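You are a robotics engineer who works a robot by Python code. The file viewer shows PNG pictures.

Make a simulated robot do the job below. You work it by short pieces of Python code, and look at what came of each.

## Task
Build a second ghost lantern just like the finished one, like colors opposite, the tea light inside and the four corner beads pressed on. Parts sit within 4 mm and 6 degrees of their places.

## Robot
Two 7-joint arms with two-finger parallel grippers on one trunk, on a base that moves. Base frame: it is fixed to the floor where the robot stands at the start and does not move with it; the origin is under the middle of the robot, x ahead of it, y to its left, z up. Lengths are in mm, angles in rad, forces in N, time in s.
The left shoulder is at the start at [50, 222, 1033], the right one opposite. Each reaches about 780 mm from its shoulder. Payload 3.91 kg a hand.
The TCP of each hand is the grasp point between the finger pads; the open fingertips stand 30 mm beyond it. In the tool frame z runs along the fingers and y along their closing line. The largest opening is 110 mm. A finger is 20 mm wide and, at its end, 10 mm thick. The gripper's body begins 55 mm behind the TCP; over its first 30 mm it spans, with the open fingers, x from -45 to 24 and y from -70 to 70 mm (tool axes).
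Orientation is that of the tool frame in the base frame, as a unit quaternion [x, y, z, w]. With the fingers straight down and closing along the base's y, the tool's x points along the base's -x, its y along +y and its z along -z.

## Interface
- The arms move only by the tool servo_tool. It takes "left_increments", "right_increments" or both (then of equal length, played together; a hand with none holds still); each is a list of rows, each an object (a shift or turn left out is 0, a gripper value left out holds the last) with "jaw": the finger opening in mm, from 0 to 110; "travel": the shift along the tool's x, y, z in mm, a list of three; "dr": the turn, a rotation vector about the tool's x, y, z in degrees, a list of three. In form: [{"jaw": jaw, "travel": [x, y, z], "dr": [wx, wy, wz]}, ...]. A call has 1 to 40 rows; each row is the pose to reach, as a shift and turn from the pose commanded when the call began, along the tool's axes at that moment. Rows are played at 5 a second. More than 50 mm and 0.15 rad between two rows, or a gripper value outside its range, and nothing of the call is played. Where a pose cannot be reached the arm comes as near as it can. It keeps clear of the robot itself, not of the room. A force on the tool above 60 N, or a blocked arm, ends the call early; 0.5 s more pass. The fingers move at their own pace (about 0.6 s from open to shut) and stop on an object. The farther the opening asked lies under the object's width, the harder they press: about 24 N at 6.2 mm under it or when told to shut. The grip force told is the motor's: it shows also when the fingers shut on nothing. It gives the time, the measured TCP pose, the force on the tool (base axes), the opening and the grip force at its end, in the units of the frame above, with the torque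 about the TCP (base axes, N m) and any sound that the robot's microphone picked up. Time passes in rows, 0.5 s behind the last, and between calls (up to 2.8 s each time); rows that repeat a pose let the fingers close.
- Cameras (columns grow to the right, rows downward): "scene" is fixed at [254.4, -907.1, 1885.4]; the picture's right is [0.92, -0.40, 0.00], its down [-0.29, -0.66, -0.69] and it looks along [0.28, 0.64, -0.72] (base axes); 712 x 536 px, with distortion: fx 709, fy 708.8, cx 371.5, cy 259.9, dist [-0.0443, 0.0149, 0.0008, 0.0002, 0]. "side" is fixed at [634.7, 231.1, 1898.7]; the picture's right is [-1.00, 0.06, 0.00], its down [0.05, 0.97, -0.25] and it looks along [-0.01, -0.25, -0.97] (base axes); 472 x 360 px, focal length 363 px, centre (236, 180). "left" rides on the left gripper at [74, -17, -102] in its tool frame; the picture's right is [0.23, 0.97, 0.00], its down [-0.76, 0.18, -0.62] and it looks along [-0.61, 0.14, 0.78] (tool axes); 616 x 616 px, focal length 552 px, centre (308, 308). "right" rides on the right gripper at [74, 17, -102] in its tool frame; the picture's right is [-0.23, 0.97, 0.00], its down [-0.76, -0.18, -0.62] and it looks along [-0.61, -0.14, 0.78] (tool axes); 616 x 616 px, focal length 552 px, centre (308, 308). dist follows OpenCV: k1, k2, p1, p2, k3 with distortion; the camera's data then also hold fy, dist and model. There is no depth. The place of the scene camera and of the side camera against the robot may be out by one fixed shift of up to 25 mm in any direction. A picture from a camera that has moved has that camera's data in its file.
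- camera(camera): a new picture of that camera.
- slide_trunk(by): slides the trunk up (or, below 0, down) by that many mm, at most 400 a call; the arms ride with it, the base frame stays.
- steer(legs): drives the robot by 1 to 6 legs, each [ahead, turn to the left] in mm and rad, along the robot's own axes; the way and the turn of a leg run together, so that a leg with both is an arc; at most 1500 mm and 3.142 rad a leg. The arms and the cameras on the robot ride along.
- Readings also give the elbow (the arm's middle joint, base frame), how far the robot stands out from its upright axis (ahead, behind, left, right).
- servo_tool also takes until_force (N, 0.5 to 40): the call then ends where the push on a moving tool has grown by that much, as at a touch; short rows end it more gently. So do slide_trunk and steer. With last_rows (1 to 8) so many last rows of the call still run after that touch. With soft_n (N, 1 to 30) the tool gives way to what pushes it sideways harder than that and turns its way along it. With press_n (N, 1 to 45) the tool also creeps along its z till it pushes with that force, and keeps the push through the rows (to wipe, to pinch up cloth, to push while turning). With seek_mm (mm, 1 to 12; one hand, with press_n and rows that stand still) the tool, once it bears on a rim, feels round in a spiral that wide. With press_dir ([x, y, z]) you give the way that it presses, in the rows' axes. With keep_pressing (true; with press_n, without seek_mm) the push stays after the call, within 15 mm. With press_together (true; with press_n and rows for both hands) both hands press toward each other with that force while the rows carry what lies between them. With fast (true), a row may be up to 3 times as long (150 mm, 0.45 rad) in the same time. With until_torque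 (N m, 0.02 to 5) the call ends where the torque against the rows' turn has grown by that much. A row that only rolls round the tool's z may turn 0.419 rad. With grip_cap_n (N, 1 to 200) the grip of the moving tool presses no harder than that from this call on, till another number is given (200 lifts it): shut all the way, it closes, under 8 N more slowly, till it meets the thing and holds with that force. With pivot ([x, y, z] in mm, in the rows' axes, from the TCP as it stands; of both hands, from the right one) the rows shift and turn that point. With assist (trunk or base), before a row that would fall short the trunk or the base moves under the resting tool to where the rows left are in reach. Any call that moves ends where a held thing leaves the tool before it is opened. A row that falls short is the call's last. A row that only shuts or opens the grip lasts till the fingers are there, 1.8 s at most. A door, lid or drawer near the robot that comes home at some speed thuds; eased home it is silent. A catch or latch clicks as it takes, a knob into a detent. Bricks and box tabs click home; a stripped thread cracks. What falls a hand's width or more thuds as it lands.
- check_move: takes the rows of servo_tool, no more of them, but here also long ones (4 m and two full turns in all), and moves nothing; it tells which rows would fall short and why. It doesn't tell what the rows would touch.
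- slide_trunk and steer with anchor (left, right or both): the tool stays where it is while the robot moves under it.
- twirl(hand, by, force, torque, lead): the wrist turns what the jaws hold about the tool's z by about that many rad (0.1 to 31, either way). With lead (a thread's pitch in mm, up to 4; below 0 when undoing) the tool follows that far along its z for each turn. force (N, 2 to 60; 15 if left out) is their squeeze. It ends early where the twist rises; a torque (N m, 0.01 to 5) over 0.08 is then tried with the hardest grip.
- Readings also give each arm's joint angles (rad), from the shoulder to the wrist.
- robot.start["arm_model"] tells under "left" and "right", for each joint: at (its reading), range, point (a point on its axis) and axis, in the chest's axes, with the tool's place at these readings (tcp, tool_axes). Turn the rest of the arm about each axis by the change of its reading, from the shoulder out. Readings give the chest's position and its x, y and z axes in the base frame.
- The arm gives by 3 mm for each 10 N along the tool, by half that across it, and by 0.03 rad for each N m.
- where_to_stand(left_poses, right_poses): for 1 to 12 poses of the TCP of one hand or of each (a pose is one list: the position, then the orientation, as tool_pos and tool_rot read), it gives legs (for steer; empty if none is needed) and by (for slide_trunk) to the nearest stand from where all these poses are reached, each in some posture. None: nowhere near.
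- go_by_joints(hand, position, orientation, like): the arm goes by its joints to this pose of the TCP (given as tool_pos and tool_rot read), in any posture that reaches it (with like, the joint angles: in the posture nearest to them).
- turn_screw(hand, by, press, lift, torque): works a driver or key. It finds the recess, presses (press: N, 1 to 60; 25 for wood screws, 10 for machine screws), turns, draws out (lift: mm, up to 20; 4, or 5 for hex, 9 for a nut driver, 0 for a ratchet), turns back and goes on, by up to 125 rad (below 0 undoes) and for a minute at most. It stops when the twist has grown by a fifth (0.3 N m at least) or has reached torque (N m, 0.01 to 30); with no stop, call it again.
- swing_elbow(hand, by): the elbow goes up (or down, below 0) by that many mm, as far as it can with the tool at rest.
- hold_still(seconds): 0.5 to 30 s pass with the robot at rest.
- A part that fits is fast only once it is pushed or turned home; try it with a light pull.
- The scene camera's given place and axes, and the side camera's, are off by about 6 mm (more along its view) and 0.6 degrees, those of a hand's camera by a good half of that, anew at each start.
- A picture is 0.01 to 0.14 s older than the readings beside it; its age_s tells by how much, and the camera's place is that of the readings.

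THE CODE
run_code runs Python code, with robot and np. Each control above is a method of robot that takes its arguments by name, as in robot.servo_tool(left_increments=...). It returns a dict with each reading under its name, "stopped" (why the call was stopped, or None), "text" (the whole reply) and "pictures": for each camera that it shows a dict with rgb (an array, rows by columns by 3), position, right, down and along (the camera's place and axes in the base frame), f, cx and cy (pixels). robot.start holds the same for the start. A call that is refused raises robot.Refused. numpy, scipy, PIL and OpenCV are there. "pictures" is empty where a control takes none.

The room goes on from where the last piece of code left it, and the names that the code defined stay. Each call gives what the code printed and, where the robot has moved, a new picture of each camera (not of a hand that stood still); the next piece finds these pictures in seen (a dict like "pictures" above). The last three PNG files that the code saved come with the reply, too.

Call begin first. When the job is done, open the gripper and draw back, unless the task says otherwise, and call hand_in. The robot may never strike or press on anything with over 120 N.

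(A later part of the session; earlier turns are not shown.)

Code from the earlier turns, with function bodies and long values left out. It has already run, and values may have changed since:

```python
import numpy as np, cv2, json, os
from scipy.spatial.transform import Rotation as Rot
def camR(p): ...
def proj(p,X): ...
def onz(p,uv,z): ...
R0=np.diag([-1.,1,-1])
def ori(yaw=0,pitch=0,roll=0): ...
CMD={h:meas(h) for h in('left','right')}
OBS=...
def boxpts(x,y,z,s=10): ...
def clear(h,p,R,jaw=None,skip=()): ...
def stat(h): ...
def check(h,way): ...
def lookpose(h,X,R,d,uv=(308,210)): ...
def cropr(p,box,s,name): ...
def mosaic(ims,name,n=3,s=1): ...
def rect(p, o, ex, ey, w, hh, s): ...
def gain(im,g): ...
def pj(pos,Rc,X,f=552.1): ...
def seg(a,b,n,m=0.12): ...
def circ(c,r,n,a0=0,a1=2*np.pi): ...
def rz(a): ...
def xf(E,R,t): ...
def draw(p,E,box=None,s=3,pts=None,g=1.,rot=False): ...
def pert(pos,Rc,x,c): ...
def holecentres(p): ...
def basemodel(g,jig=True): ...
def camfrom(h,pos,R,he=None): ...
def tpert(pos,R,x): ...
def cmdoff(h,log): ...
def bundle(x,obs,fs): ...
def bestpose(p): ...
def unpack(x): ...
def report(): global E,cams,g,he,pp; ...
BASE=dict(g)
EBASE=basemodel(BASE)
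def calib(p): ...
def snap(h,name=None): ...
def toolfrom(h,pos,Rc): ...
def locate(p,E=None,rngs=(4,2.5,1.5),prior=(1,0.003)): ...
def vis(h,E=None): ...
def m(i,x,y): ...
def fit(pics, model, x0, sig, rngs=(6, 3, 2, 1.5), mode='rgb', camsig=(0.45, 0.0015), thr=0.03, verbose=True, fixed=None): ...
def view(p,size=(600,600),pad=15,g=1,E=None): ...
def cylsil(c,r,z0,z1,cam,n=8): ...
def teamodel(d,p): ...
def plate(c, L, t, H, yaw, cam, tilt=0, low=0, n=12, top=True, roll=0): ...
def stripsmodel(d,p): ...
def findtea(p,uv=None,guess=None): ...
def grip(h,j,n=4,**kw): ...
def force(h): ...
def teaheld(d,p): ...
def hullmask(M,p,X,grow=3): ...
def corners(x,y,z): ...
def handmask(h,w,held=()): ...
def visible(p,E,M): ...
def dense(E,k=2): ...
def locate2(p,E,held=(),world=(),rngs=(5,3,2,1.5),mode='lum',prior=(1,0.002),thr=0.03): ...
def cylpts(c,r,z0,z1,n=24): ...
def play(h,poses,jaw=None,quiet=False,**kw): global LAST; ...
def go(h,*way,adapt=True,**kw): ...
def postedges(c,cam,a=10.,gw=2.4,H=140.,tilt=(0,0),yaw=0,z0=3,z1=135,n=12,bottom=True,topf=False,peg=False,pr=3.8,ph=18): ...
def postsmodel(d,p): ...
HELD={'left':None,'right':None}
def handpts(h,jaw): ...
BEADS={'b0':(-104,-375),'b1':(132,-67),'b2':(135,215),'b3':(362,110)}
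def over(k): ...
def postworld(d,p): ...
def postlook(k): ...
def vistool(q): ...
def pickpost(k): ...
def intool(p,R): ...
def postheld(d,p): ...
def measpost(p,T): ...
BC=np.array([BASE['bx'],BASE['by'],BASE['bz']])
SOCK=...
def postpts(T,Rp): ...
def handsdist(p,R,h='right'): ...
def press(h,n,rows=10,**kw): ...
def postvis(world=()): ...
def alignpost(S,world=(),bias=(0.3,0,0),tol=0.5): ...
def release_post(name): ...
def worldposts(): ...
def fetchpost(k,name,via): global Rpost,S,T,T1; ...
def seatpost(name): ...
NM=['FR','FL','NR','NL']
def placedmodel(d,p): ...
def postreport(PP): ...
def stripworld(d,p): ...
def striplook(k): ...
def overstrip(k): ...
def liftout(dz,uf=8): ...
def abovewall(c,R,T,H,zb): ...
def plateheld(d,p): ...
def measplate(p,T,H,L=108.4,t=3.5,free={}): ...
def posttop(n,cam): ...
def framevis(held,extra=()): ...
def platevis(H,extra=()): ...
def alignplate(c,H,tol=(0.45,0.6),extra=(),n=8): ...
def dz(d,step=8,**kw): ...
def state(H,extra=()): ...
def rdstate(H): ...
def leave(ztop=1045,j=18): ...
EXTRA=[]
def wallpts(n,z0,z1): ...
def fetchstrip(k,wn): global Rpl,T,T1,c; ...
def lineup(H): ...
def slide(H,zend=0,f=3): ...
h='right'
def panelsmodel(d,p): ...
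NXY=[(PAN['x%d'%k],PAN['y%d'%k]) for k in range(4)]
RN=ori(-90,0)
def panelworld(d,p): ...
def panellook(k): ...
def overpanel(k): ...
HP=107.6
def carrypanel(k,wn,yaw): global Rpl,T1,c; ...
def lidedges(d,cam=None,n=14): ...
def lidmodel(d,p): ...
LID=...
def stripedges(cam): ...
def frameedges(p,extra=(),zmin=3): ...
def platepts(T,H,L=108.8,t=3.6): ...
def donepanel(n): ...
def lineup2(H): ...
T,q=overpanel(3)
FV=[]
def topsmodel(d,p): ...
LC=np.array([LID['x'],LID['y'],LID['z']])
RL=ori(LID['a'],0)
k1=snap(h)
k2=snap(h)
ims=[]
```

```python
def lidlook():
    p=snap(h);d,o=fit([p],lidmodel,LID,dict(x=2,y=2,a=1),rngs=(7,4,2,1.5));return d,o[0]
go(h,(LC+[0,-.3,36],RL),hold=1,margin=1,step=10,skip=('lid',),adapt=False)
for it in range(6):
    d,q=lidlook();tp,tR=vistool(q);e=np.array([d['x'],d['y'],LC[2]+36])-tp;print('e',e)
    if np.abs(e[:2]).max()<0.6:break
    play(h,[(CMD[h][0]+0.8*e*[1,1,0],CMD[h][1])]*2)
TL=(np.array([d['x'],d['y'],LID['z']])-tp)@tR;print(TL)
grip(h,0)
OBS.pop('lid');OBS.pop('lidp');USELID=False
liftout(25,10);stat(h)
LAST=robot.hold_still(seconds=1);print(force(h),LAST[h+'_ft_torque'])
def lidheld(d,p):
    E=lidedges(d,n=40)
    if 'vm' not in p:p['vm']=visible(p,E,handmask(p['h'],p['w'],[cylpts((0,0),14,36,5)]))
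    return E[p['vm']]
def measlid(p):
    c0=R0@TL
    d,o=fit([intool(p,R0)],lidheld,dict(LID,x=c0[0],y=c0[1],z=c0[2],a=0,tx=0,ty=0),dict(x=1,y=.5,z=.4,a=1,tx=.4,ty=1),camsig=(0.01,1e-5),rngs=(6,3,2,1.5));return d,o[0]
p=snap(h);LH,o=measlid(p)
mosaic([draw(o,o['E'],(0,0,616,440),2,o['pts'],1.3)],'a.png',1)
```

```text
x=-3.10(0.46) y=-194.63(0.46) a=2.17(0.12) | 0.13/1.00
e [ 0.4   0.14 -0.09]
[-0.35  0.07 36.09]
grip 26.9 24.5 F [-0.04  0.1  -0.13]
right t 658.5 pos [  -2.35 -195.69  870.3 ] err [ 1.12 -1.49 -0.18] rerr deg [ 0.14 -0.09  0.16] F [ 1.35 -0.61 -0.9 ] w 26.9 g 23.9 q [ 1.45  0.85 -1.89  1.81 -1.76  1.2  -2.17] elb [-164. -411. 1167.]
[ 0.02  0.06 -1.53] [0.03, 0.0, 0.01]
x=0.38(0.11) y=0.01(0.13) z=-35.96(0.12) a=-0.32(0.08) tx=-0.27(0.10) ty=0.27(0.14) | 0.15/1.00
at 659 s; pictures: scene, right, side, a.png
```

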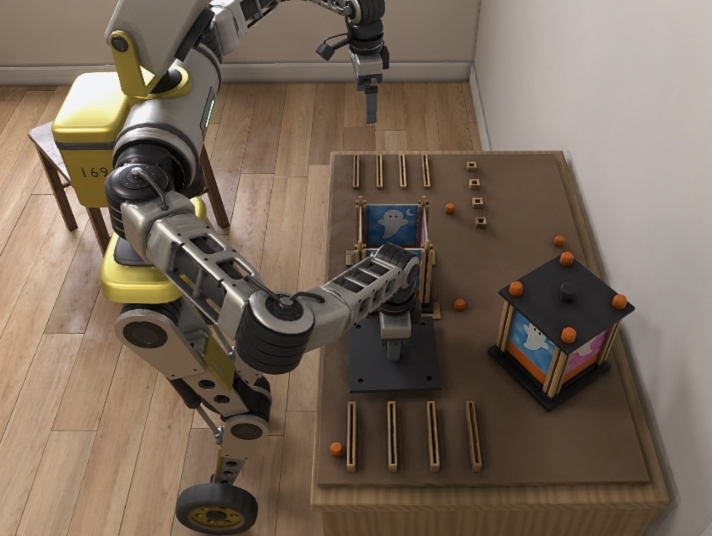

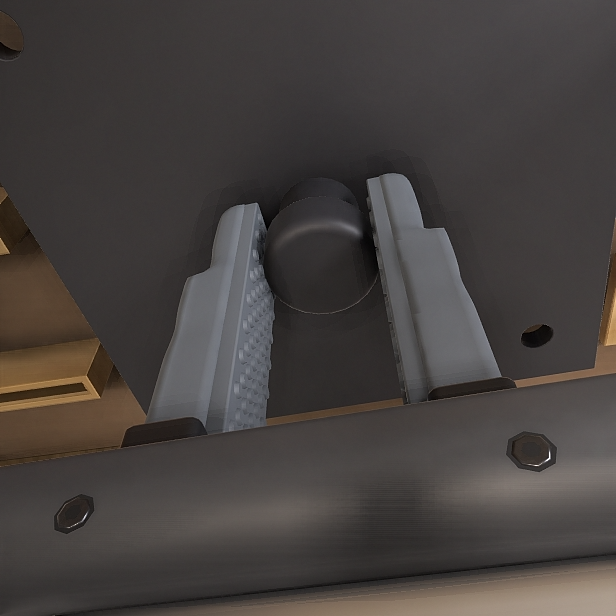

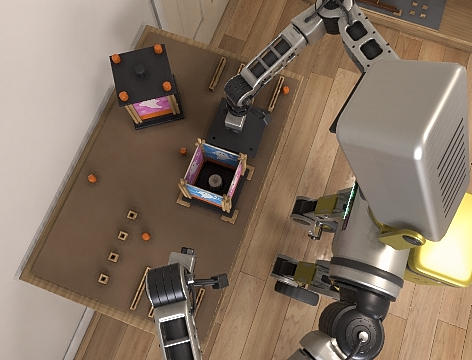

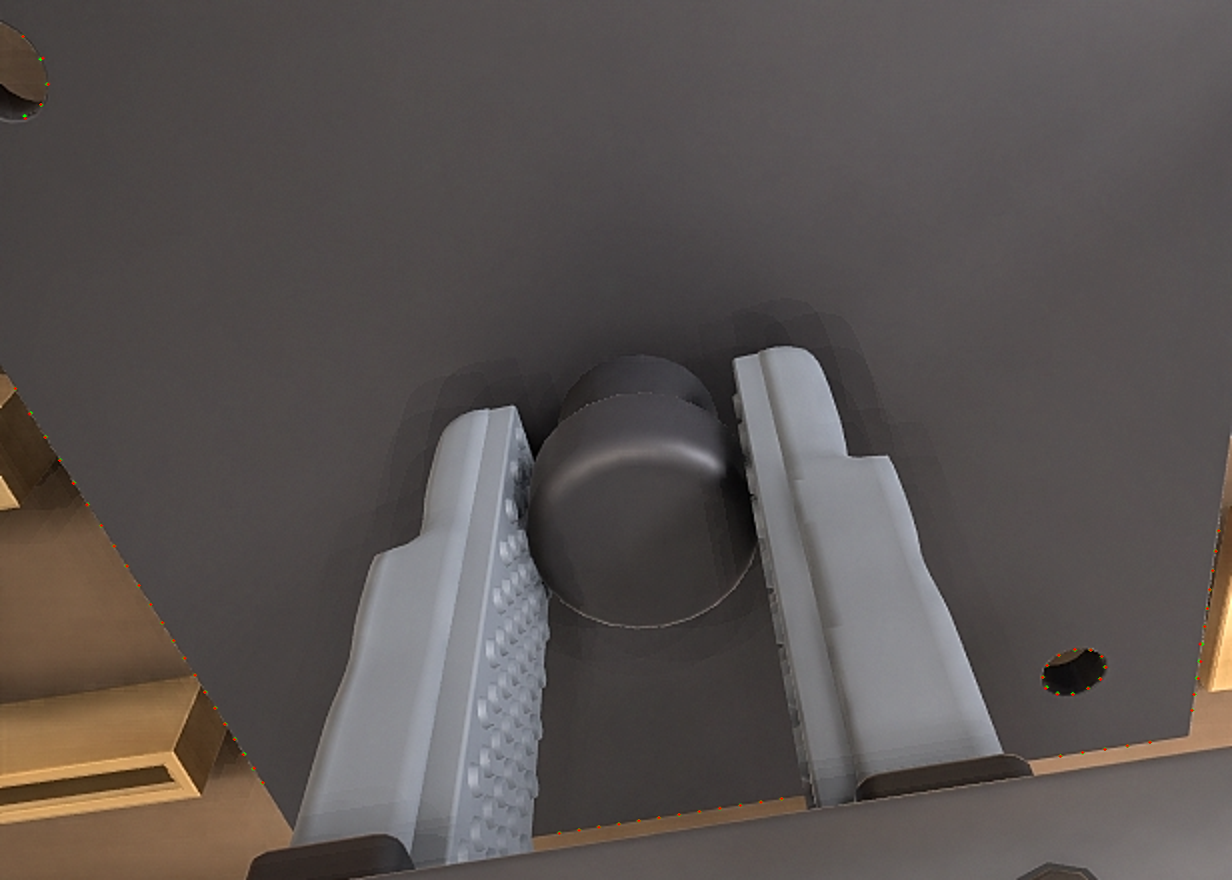

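```python
HELD[h]=boxpts((-80,80),(-80,80),(36,44),10)
RLid=ori(0.35,0)
go(h,((LC[0],LC[1]-3,1050),RL),((BC[0]-.4,BC[1],1050),RLid),margin=5,step=25)
go(h,((BC[0]-.4,BC[1],1035),RLid),margin=2,step=8,hold=1);stat(h)
for yaw,pit,roll,d in((-65,28,-20,340),(-55,28,-20,340),(-45,28,-15,340),(-40,25,-10,350)):
    w=lookpose('left',(0,0,960),ori(yaw,pit,roll),d,(280,200));t=check('left',[w]);print(w[0],clear('left',*w),handsdist(*w,h='left'),t[:100])
    if 'every row' in t and handsdist(*w,h='left')>40 and clear('left',*w)[0]>20:break
else: raise RuntimeError('none')
go('left',w,hold=1);stat('left')
pl=snap('left');cropr(pl,(0,0,616,440),2,'a.png')
```

```text
right t 664.2 pos [  -2.25   -1.85 1033.3 ] err [-0.76  0.99 -1.19] rerr deg [ 0.09  0.02 -0.03] F [-0.58 -0.68 -1.6 ] w 26.9 g 24.4 q [ 1.72  0.33 -1.69  1.69 -1.44  1.49 -1.81] elb [ -85. -279. 1247.]
[ -95.34  133.61 1099.91] (117.8, 'pegNL') 67.62300611119136 every row is in reach
left t 666.6 pos [ -94.82  132.67 1099.5 ] err [ 0.36 -0.66 -0.28] rerr deg [0.02 0.15 0.08] F [0.64 0.28 0.1 ] w 110.0 g 0.1 q [ 1.55  1.02 -1.26  2.4  -1.49  1.3  -2.52] elb [-199.  487. 1205.]
at 667 s; pictures: scene, right, left, side, a.png
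```

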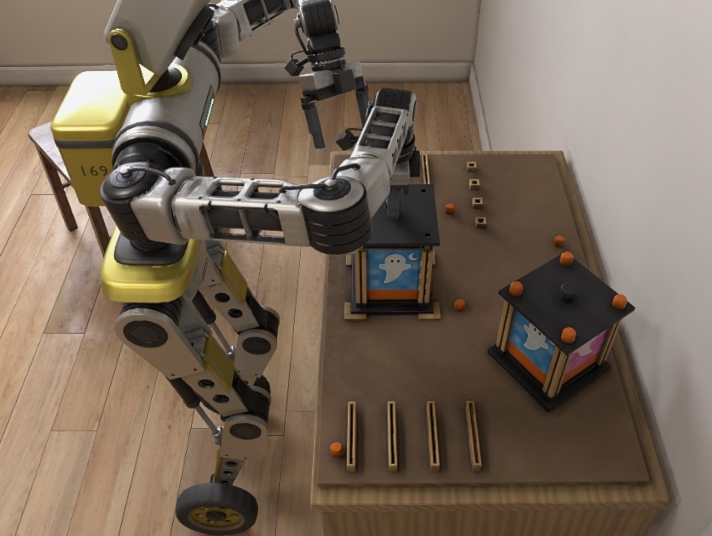

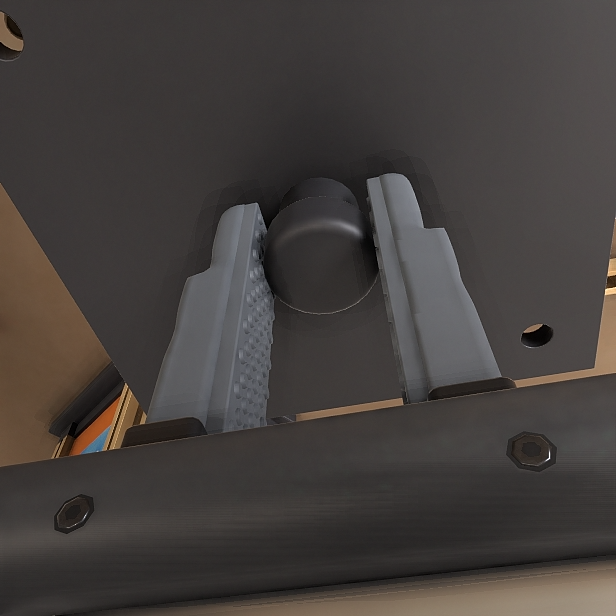

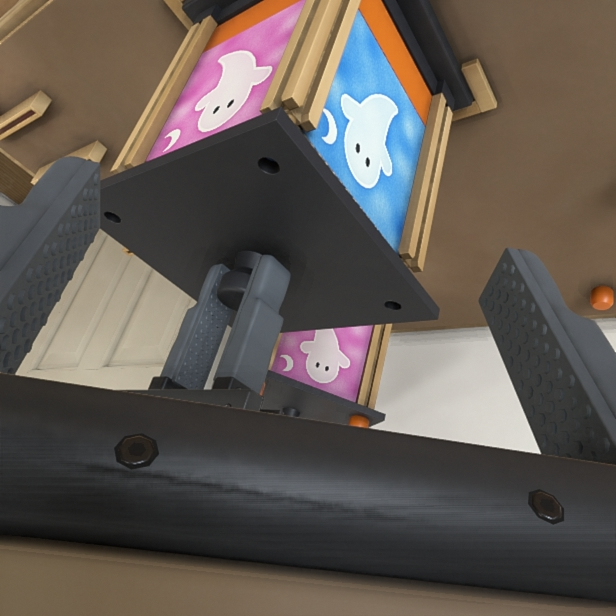

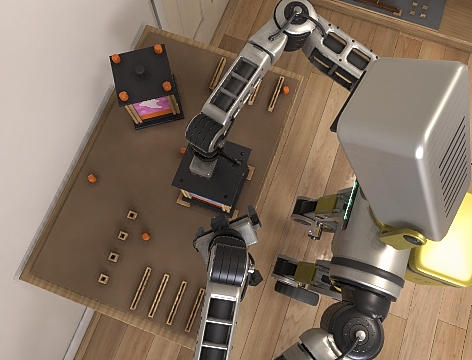

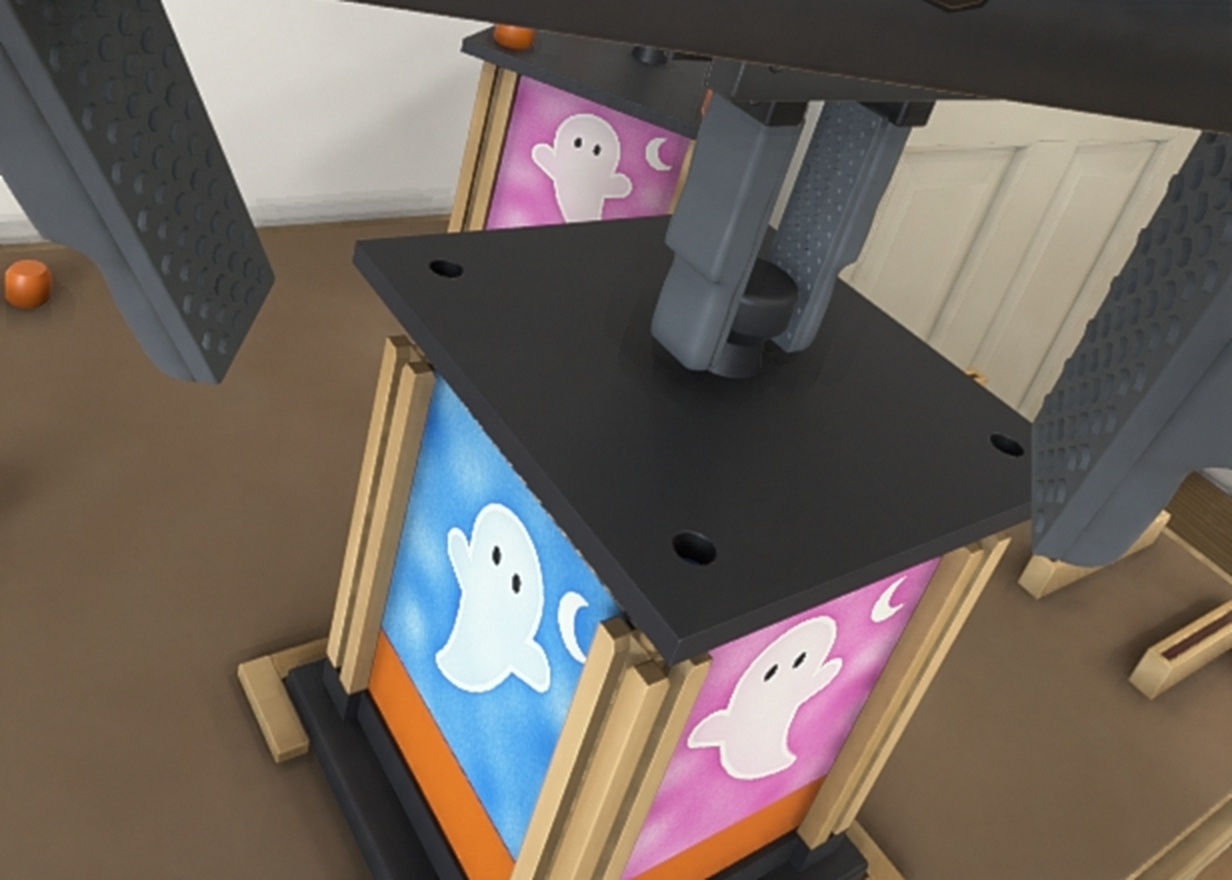

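```python
def lidobs(d,p):
    s=d['s'];Es=[]
    cl=p['position']-BC
    for k in range(4):
        near=(cl@rz(90*k)[:,0])>s
        Es.append(xf(seg((s,-s,-8. if near else 0),(s,s,-8. if near else 0),24,0.03),rz(90*k),0))
        if near:Es.append(xf(seg((s,-s,0),(s,s,0),10,0.03),rz(90*k),0))
        Es.append(xf(circ((d['hp'],d['hp'],0),d['hr'],12),rz(90*k),0))
    R=Rot.from_euler('xy',(d['tx'],d['ty']),degrees=True).as_matrix()@rz(d['a'])
    E=xf(np.vstack(Es),R,np.array([d['x'],d['y'],d['z']]))
    if 'vm' not in p:
        M=handmask(p['h'],p['w'])
        for X in p['occ']:hullmask(M,p,X)
        p['vm']=visible(p,E,M)
        lid=corners((-80,80),(-80,80),(0,-8))+[d['x'],d['y'],d['z']]
        M=handmask(p['h'],p['w']);hullmask(M,p,lid,3);out=[]
        far=max(NM,key=lambda n:np.linalg.norm(SOCK[n][:2]-p['position'][:2]))
        for n in NM:
            if n==far:continue
            Ep=postedges(SOCK[n],p['position'],9.97,2.27,140,n=16,z1=137);Mm=M.copy()
            hullmask(Mm,p,corners((-61,61),(-61,61),(0,138))+BC,1) if False else None
            v=Ep[:,:3]-BC;outer=((v[:,0]*np.sign(cl[0])>62)|(v[:,1]*np.sign(cl[1])>62))
            Ep=Ep[outer];out.append(Ep[visible(p,Ep,Mm)])
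        v=EBASE[:,:3]-BC;outer=((v[:,0]*np.sign(cl[0])>64)|(v[:,1]*np.sign(cl[1])>64));Mm=M.copy()
        for X in worldposts():hullmask(Mm,p,X)
        Eb=EBASE[outer];out.append(Eb[visible(p,Eb,Mm)])
        p['Ef']=np.vstack(out)
    return np.vstack([E[p['vm']],p['Ef']])
def seelid(occ=True,guess=None):
    p=snap('left');pr=snap('right');tp,tR=pr['best']
    c0=tp+tR@R0@np.array([LH['x'],LH['y'],LH['z']]) if guess is None else guess
    p['occ']=[corners((-12,12),(-32,32),(30,-55))@tR.T+tp] if occ else []
    d,o=fit([p],lidobs,dict(LID,x=c0[0],y=c0[1],z=c0[2],a=0.05,tx=0,ty=0),dict(x=1.,y=1.,z=1.,a=.6,tx=.4,ty=.5),rngs=(6,3,2,1.5))
    print('   by right readings',c0-BC,' seen',np.array([d['x'],d['y'],d['z']])-BC);return d,o[0]
for it in range(6):
    d,o=seelid();e=BC[:2]-[d['x'],d['y']];ea=BASE['ba']-d['a']
    if np.abs(e).max()<0.6 and abs(ea)<0.3:break
    play(h,[(CMD[h][0]+np.r_[0.8*e,0],rz(0.8*ea*(abs(ea)>0.2))@CMD[h][1])]*2)
mosaic([draw(o,o['E'],(50,0,550,380),2.6,o['pts'],1.3,True)],'a.png',1)
```

```text
x=-0.32(0.21) y=-3.61(0.24) z=997.14(0.25) a=0.41(0.07) tx=0.11(0.08) ty=0.12(0.09) | 0.20/0.94
   by right readings [  0.06   0.9  170.43]  seen [  0.44  -0.36 169.6 ]
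x=-0.44(0.23) y=-3.54(0.25) z=997.70(0.26) a=-0.05(0.07) tx=0.15(0.08) ty=0.17(0.09) | 0.20/0.94
   by right readings [ -0.09   0.43 171.39]  seen [  0.32  -0.28 170.16]
at 667 s; pictures: scene, side, a.png
```

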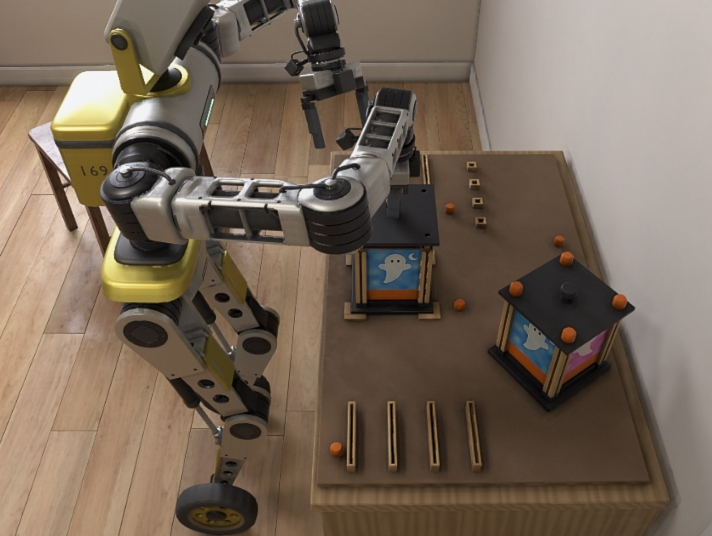

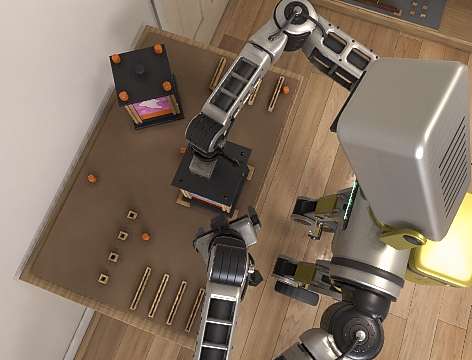

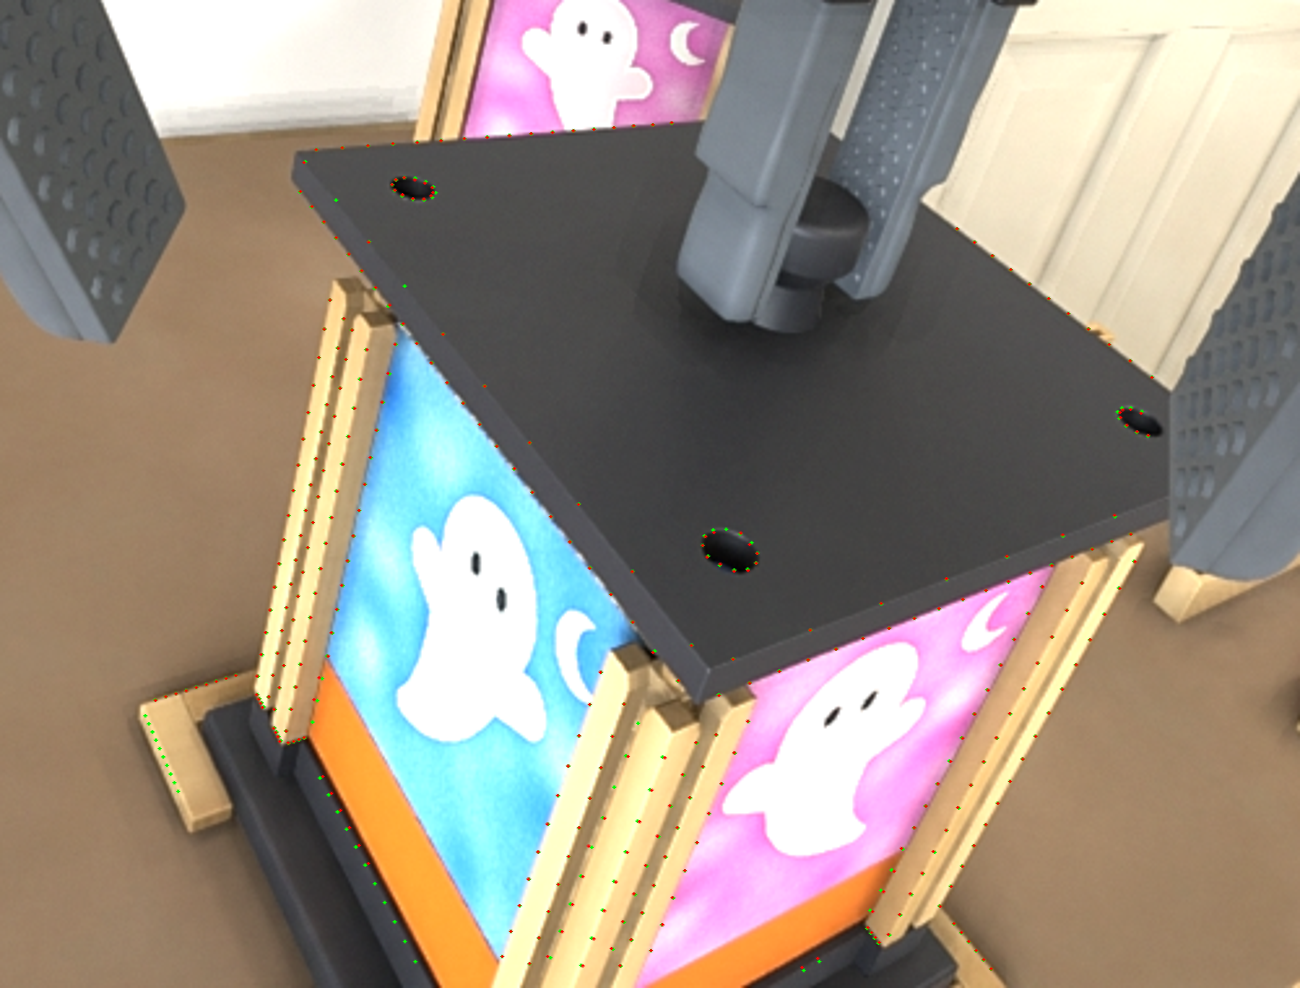

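```python
press(h,3,10);print(force(h),LAST[h+'_ft_torque']);d,o=seelid()
if d['z']-BC[2]<164:
    press(h,3,16);print(force(h),LAST[h+'_contact_force'],LAST[h+'_ft_torque']);d,o=seelid()
mosaic([draw(o,None,(50,0,550,380),2.6,None,1.3,True)],'a.png',1)
```

```text
[-0.04 -0.14 -1.31] [0.0, -0.02, 0.04]
x=-0.66(0.20) y=-3.23(0.24) z=985.06(0.26) a=-0.08(0.07) tx=0.18(0.08) ty=0.18(0.09) | 0.23/0.94
   by right readings [ -0.34   1.76 158.74]  seen [  0.1    0.03 157.52]
[ 0.2  -0.06  0.11] [0.0, 0.0, 2.7] [-0.02, 0.02, 0.03]
x=-0.08(0.20) y=-3.86(0.25) z=974.48(0.27) a=-0.09(0.07) tx=0.10(0.09) ty=0.09(0.09) | 0.20/0.89
   by right readings [ -0.09   0.68 147.63]  seen [  0.68  -0.6  146.94]
at 673 s; pictures: scene, right, side, a.png
```

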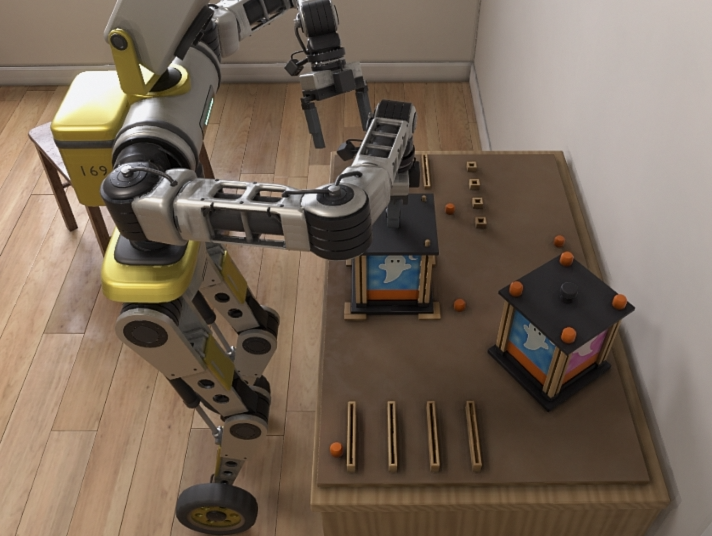

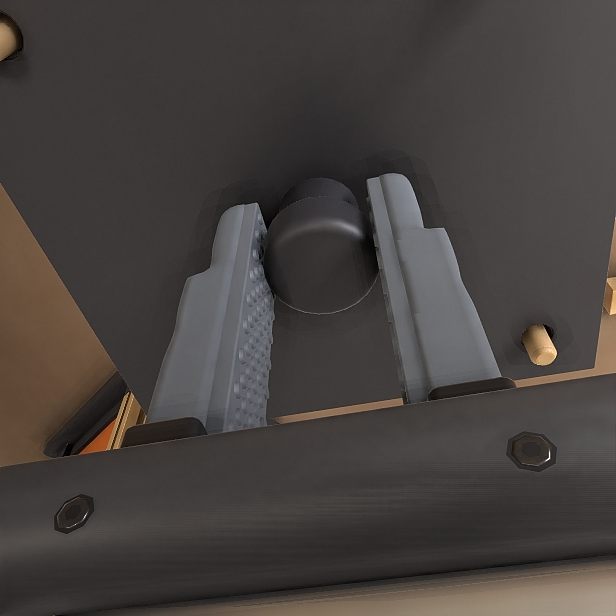

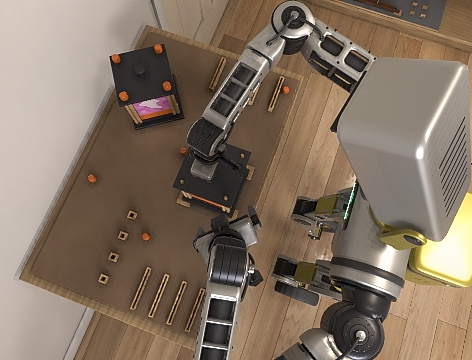

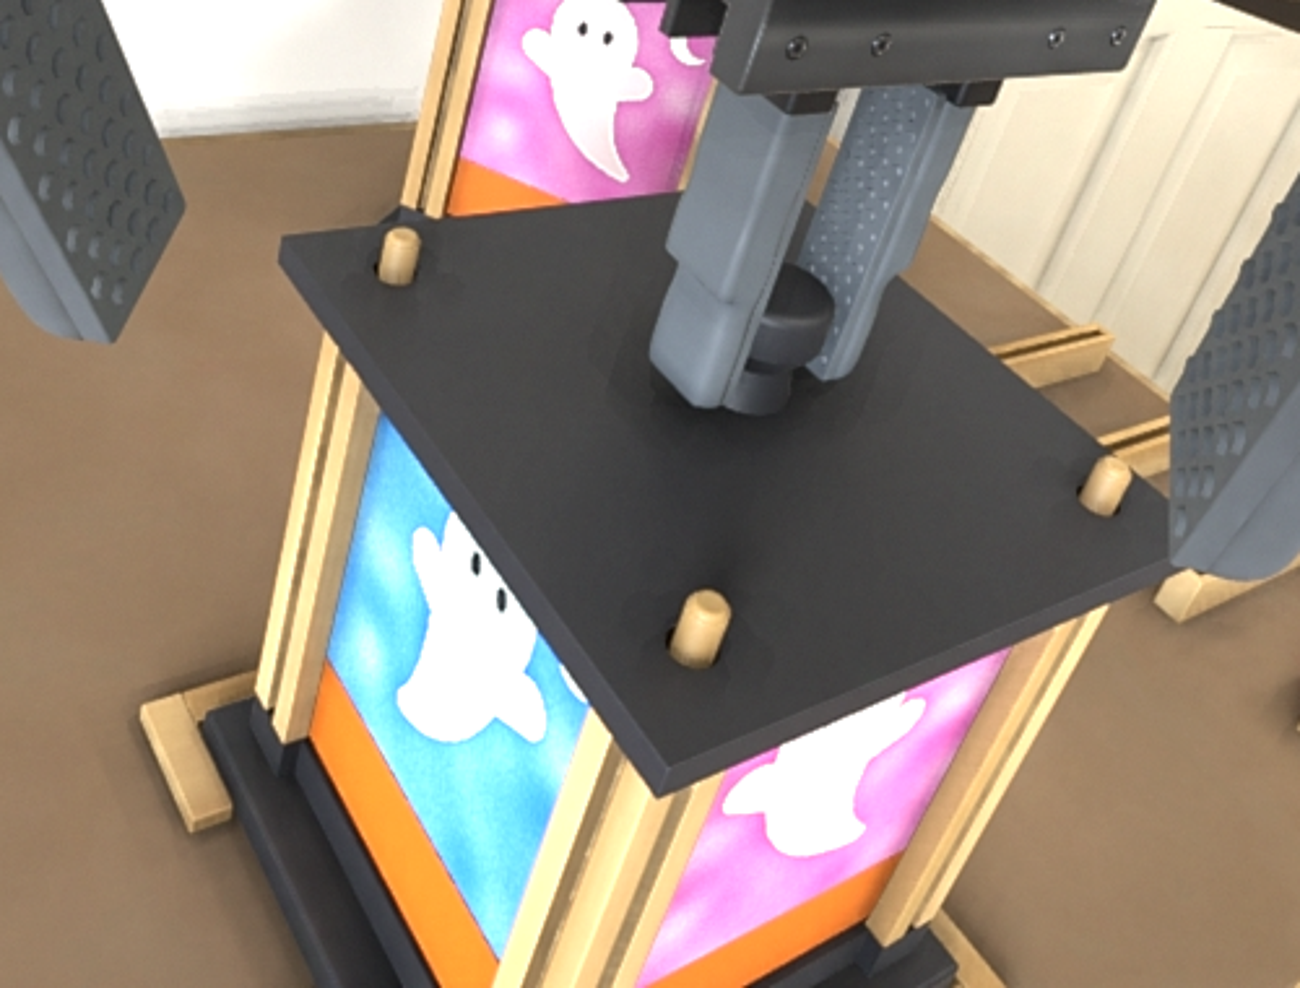

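```python
press(h,10,6);print(force(h));d,o=seelid()
press(h,2,8);grip(h,48,3);HELD[h]=None
p0=CMD[h][0];go(h,(p0+[0,0,55],ori(0,0)),margin=None,step=15)
OBS['newlid']=(tuple(BC[:2]),(80,80),975,0);OBS['knob']=(tuple(BC[:2]),(14,14),1005,0)
d,o=seelid(False,np.r_[BC[:2],974.6]);LIDON=d
go('left',((-40,230,1080),ori(0,0)))
BV={k:[] for k in BEADS}
def beadmodel(d,p):
    # barrel of revolution: silhouette and the rim of the top flat
    c=np.array([d['x'],d['y'],d['z']]);H=d['H']
    R=Rot.from_euler('xy',(d.get('tx',0),d.get('ty',0)),degrees=True).as_matrix()
    def pts(th,t):
        r=d['r']-(d['r']-d['re'])*np.abs(2*t-1)**d['pw'];return np.c_[r*np.cos(th),r*np.sin(th),t*H]@R.T+c
    if 'sil' not in p:
        th,t=[a.ravel() for a in np.meshgrid(np.linspace(0,2*np.pi,180,endpoint=False),np.linspace(0,1,41))]
        u=proj(p,pts(th,t));an=np.linspace(0,2*np.pi,40,endpoint=False);N=np.c_[np.cos(an),np.sin(an)];i=(u@N.T).argmax(0)
        tang=np.c_[-N[:,1],N[:,0],0*an]@camR(p)
        cl=p['position']-c;a0=np.arctan2(cl[1],cl[0]);ta=a0+np.linspace(-1.3,1.3,10)
        TH=np.r_[th[i],ta];TT=np.r_[t[i],np.ones(10)];tang=np.vstack([tang,np.c_[-np.sin(ta),np.cos(ta),0*ta]])
        M=handmask(p['h'],p['w'])
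        for X in p.get('occ',[]):hullmask(M,p,X)
        ok=visible(p,pts(TH,TT),M);p['sil']=(TH[ok],TT[ok],tang[ok])
    TH,TT,tang=p['sil'];return np.c_[pts(TH,TT),tang]
def findorange(p,guess,rad=45):
    a=p['rgb'].astype(float);m=(a[...,0]>90)&(a[...,0]>1.45*a[...,1])&(a[...,1]>1.35*a[...,2])
    u0=proj(p,guess)[0];n,lab,stt,cen=cv2.connectedComponentsWithStats(m.astype(np.uint8))
    ks=[k for k in range(1,n) if stt[k,4]>80];k=min(ks,key=lambda k:np.linalg.norm(cen[k]-u0))
    X=onz(p,cen[k]+.5,811.5)
    return X
h='right'
for X,yaw,pit,d_ in [((-104,-375,811),-60,-10,260),((-104,-375,811),-10,-15,230)]:
    w=lookpose(h,X,ori(yaw,pit),d_,(320,195));go(h,(np.r_[w[0][:2],1060],w[1]),w,hold=1,margin=15,jaw=60);BV['b0'].append(snap(h))
X=findorange(BV['b0'][1],(-104,-375,811));print(X)
BD,o=fit([dict(q) for q in BV['b0']],beadmodel,dict(x=X[0],y=X[1],z=801.5,H=20,r=11,re=7.5,pw=2.),dict(x=2,y=2,z=.5,H=2,r=1,re=1,pw=.5),rngs=(6,3,2,1.5))
mosaic([view(q,(500,500),20) for q in o],'a.png',2)
```

```text
[-0.25 -0.68  7.75]
x=-0.19(0.21) y=-3.69(0.25) z=974.51(0.27) a=-0.10(0.07) tx=0.07(0.09) ty=0.03(0.09) | 0.19/0.89
   by right readings [ -0.14   0.69 147.62]  seen [  0.57  -0.43 146.98]
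grip 47.6 0.1 F [ 0.04 -0.02  0.87]
x=-0.10(0.20) y=-3.91(0.24) z=974.39(0.27) a=-0.06(0.07) tx=0.03(0.08) ty=0.01(0.09) | 0.19/0.88
   by right readings [  0.     0.   147.07]  seen [  0.66  -0.65 146.86]
[-100.34 -377.9   811.5 ]
x=-100.45(0.36) y=-377.28(0.38) z=801.41(0.49) H=22.40(1.02) r=11.02(0.08) re=8.02(0.09) pw=2.98(0.39) | 0.16/0.96 0.15/0.94
at 688 s; pictures: scene, right, left, side, a.png
```

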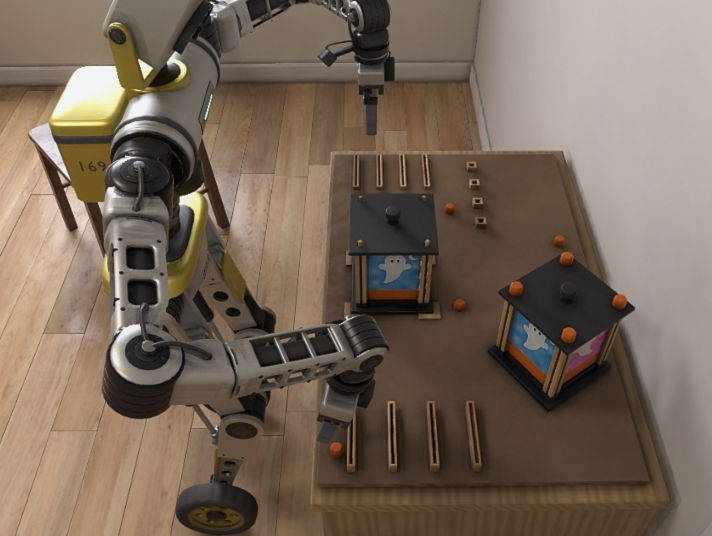

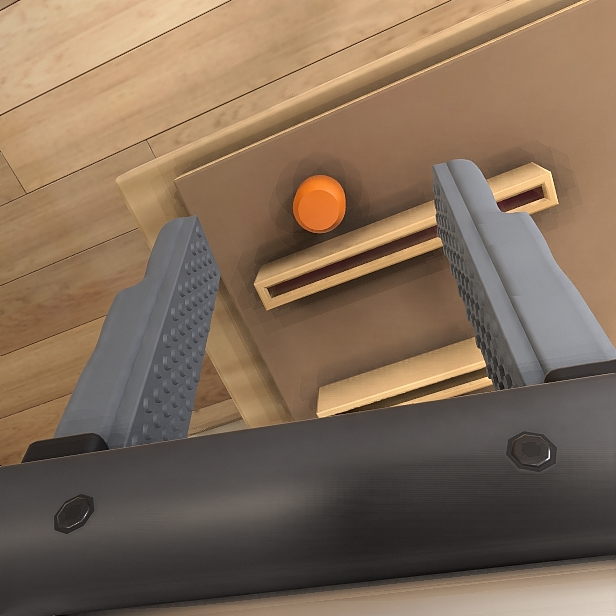

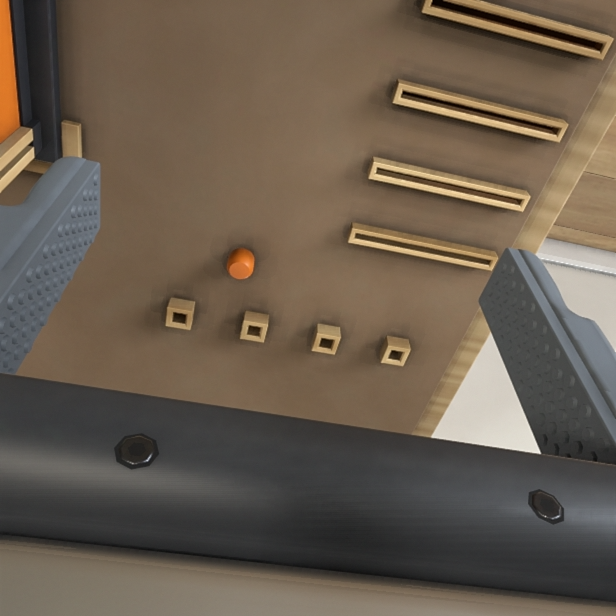

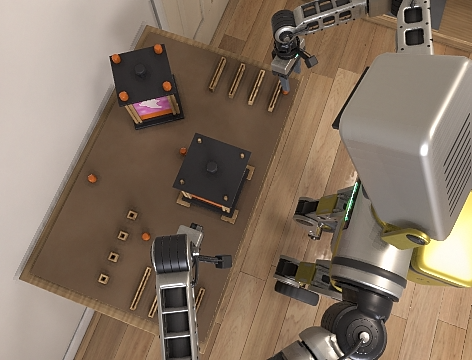

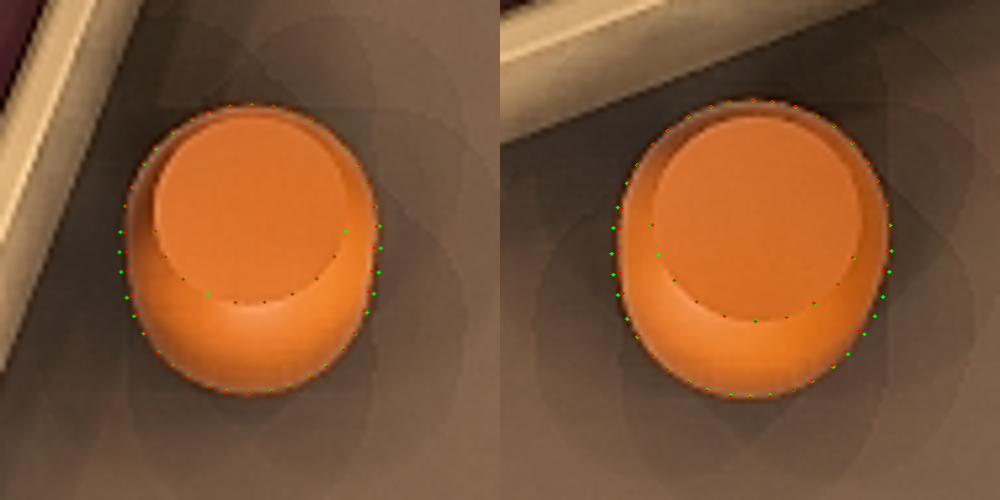

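```python
OBS.pop('panels')
for k in range(4):OBS['phold%d'%k]=((NXY[k][0],-353.4),(6.7,61),827,0)
BEAD=dict(H=21.,r=10.7,re=8.0,pw=3.5)
def beadlook(g,free={},z=801.5):
    p=snap(h);X=findorange(p,(g[0],g[1],z+10))
    if np.linalg.norm(X[:2]-g[:2])<4:X=np.array(g,float)
    d,o=fit([p],beadmodel,dict(BEAD,x=X[0],y=X[1],z=z),dict(dict(x=3,y=3,z=.4),**free),rngs=(8,4,2,1.5));return d,o[0]
RB=ori(0,0);g=np.array([-100.45,-377.3])
OBS.pop('b0')
go(h,((g[0]-1.5,g[1],872),RB),jaw=38,hold=1)
d,q=beadlook(g,dict(H=1,r=.5,re=.5,pw=1));q1=q
tp,tR=vistool(q);e=np.array([d['x']-1.5,d['y']])-tp[:2];print(e)
if np.abs(e).max()>3.5:raise RuntimeError('bead moved')
go(h,(np.r_[CMD[h][0][:2]+0.7*e,836],RB),hold=1,margin=1.5,step=8,adapt=False,until_force=4);stat(h)
d,q=beadlook(g,dict(H=1,r=.5,re=.5,pw=1));tp,tR=vistool(q);print(np.array([d['x'],d['y'],d['z']])-tp)
mosaic([view(q1,(600,600),25),view(q,(600,600),25)],'a.png',2)
```

```text
x=-100.63(0.55) y=-377.82(0.46) z=801.48(0.40) H=20.56(0.54) r=10.65(0.09) re=7.82(0.08) pw=4.10(0.57) | 0.18/1.00
[-1.11 -1.19]
right t 691.3 pos [-102.57 -378.68  834.9 ] err [-0.04 -0.82 -1.1 ] rerr deg [0.22 0.05 0.06] F [ 1.31 -0.52  0.  ] w 37.6 g 0.0 q [ 1.16  1.43 -1.79  1.9  -1.86  1.01 -2.58] elb [-313. -491. 1184.]
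x=-101.57(0.57) y=-377.68(0.45) z=801.46(0.40) H=20.31(0.31) r=10.63(0.11) re=7.78(0.06) pw=4.05(0.51) | 0.24/1.00
[  0.74   0.45 -33.9 ]
at 691 s; pictures: scene, right, side, a.png
```

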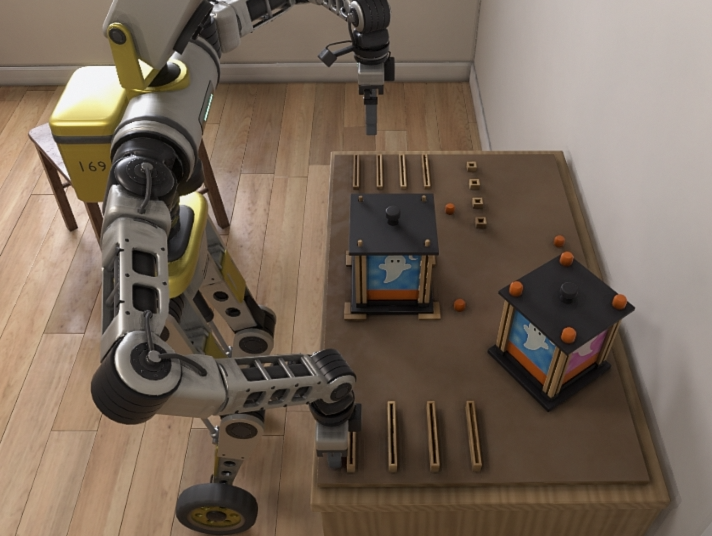

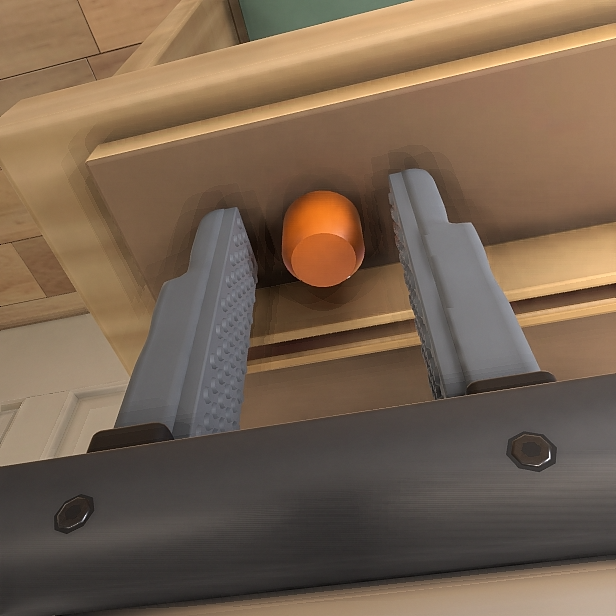

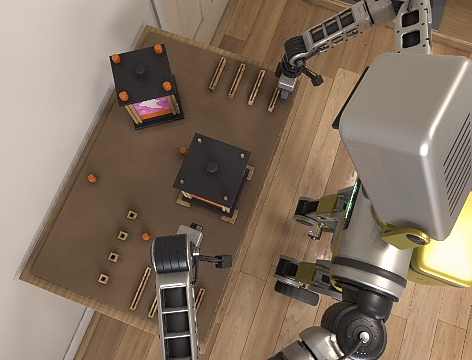

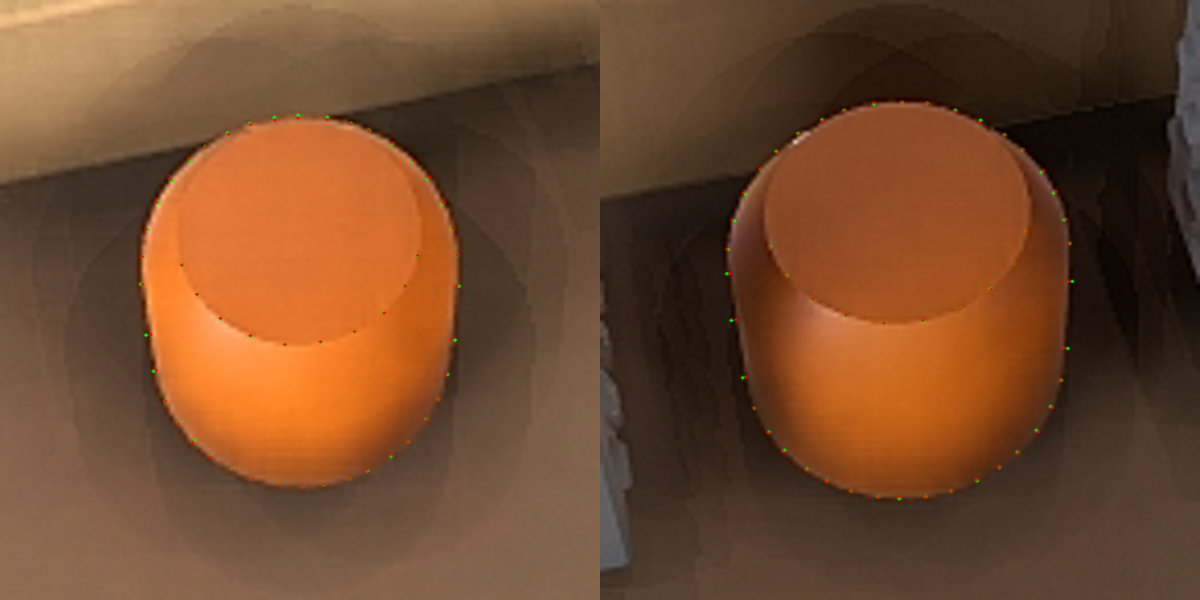

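```python
BEAD=dict(H=20.3,r=10.63,re=7.8,pw=4.05)
def takebead(d,q):
    global TB
    tp,tR=vistool(q);TB=(np.array([d['x'],d['y'],d['z']])-tp)@tR
    grip(h,0)
    if not 18<LAST[h+'_width']<22.5:raise RuntimeError('bad grip')
    liftout(35);HELD[h]=cylpts(TB,10.6,TB[2],TB[2]-20)
def measbead(p,R=None):
    R=R0 if R is None else R;c0=R@TB
    q=intool(p,R);q['w']=p['w']+1.5
    d,o=fit([q],beadmodel,dict(BEAD,x=c0[0],y=0,z=c0[2],tx=0,ty=0),dict(x=1,y=.5,z=.3,tx=1,ty=2),camsig=(0.01,1e-5),rngs=(5,3,2,1.5))
    return np.array([d['x'],d['y'],d['z']])@R,d,o[0]
takebead(d,q)
go(h,((-101,-360,1050),RB),((-70,-70,1110),RB),hold=1,step=30)
pA=snap(h);TB1,db,ob=measbead(pA);print(TB,TB1)
go(h,((-25,-20,1130),ori(-45,-8)),hold=1);pB=snap(h)
go(h,((0,25,1130),ori(-90,-8)),hold=1);pC=snap(h)
ZL=974.5
def pegedges(c,cam,zl=ZL):
    Es,an=cylsil(c,3.9,zl+1.5,984.,cam,6)
    return np.vstack([Es,circ((c[0],c[1],984.3),3.9,8,an+np.pi-1.,an+np.pi+1.25),circ((c[0],c[1],zl),3.9,0)])
def topmodel(d,p):
    E=[lidedges(dict(d,z=d['z']),n=24)];nl=len(E[0])
    for n in NM:E.append(pegedges(SOCK[n][:2]+[d['x'+n],d['y'+n]],p['position'])+[0,0,d['zp'],0,0,0])
    E=np.vstack(E)
    if 'vm' not in p:
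        M=handmask(p['h'],p['w'],p.get('held',()));hullmask(M,p,cylpts(BC,14,975,1005));p['vm']=visible(p,E,M)
        for n in NM:hullmask(M,p,cylpts(SOCK[n],3.9,974,985),2)
        p['vm'][:nl]&=visible(p,E[:nl],M)
    return E[p['vm']]
for q in(pA,pB,pC):q['held']=[HELD[h]]
x0=dict(LIDON,tx=0,ty=0,zp=0);sg=dict(x=1,y=1,z=.5,a=.3,zp=.5)
for n in NM:
    for k in 'xy':x0[k+n]=0;sg[k+n]=.3
TOP,o=fit([pA,pB,pC],topmodel,x0,sg,rngs=(5,3,2,1.5))
mosaic([view(ob,(600,600),25)]+[view(q,(600,600),15,1.3) for q in o],'a.png',2)
```

```text
grip 19.8 24.1 F [ 0.04 -0.08 -0.12]
x=1.19(0.15) y=0.10(0.11) z=-33.87(0.22) tx=0.41(0.37) ty=0.33(0.30) | 0.15/1.00
[-0.74  0.34 33.9 ] [-1.19  0.1  33.87]
x=-0.99(0.14) y=-2.64(0.15) z=974.99(0.23) a=-0.08(0.05) zp=-0.38(0.26) xFR=0.21(0.17) yFR=-0.18(0.20) xFL=0.37(0.16) yFL=0.02(0.15) xNR=-0.21(0.16) yNR=-0.11(0.16) xNL=0.15(0.18) yNL=0.34(0.16) | 0.16/0.99 0.12/1.00 0.13/0.97
at 703 s; pictures: scene, right, side, a.png
```

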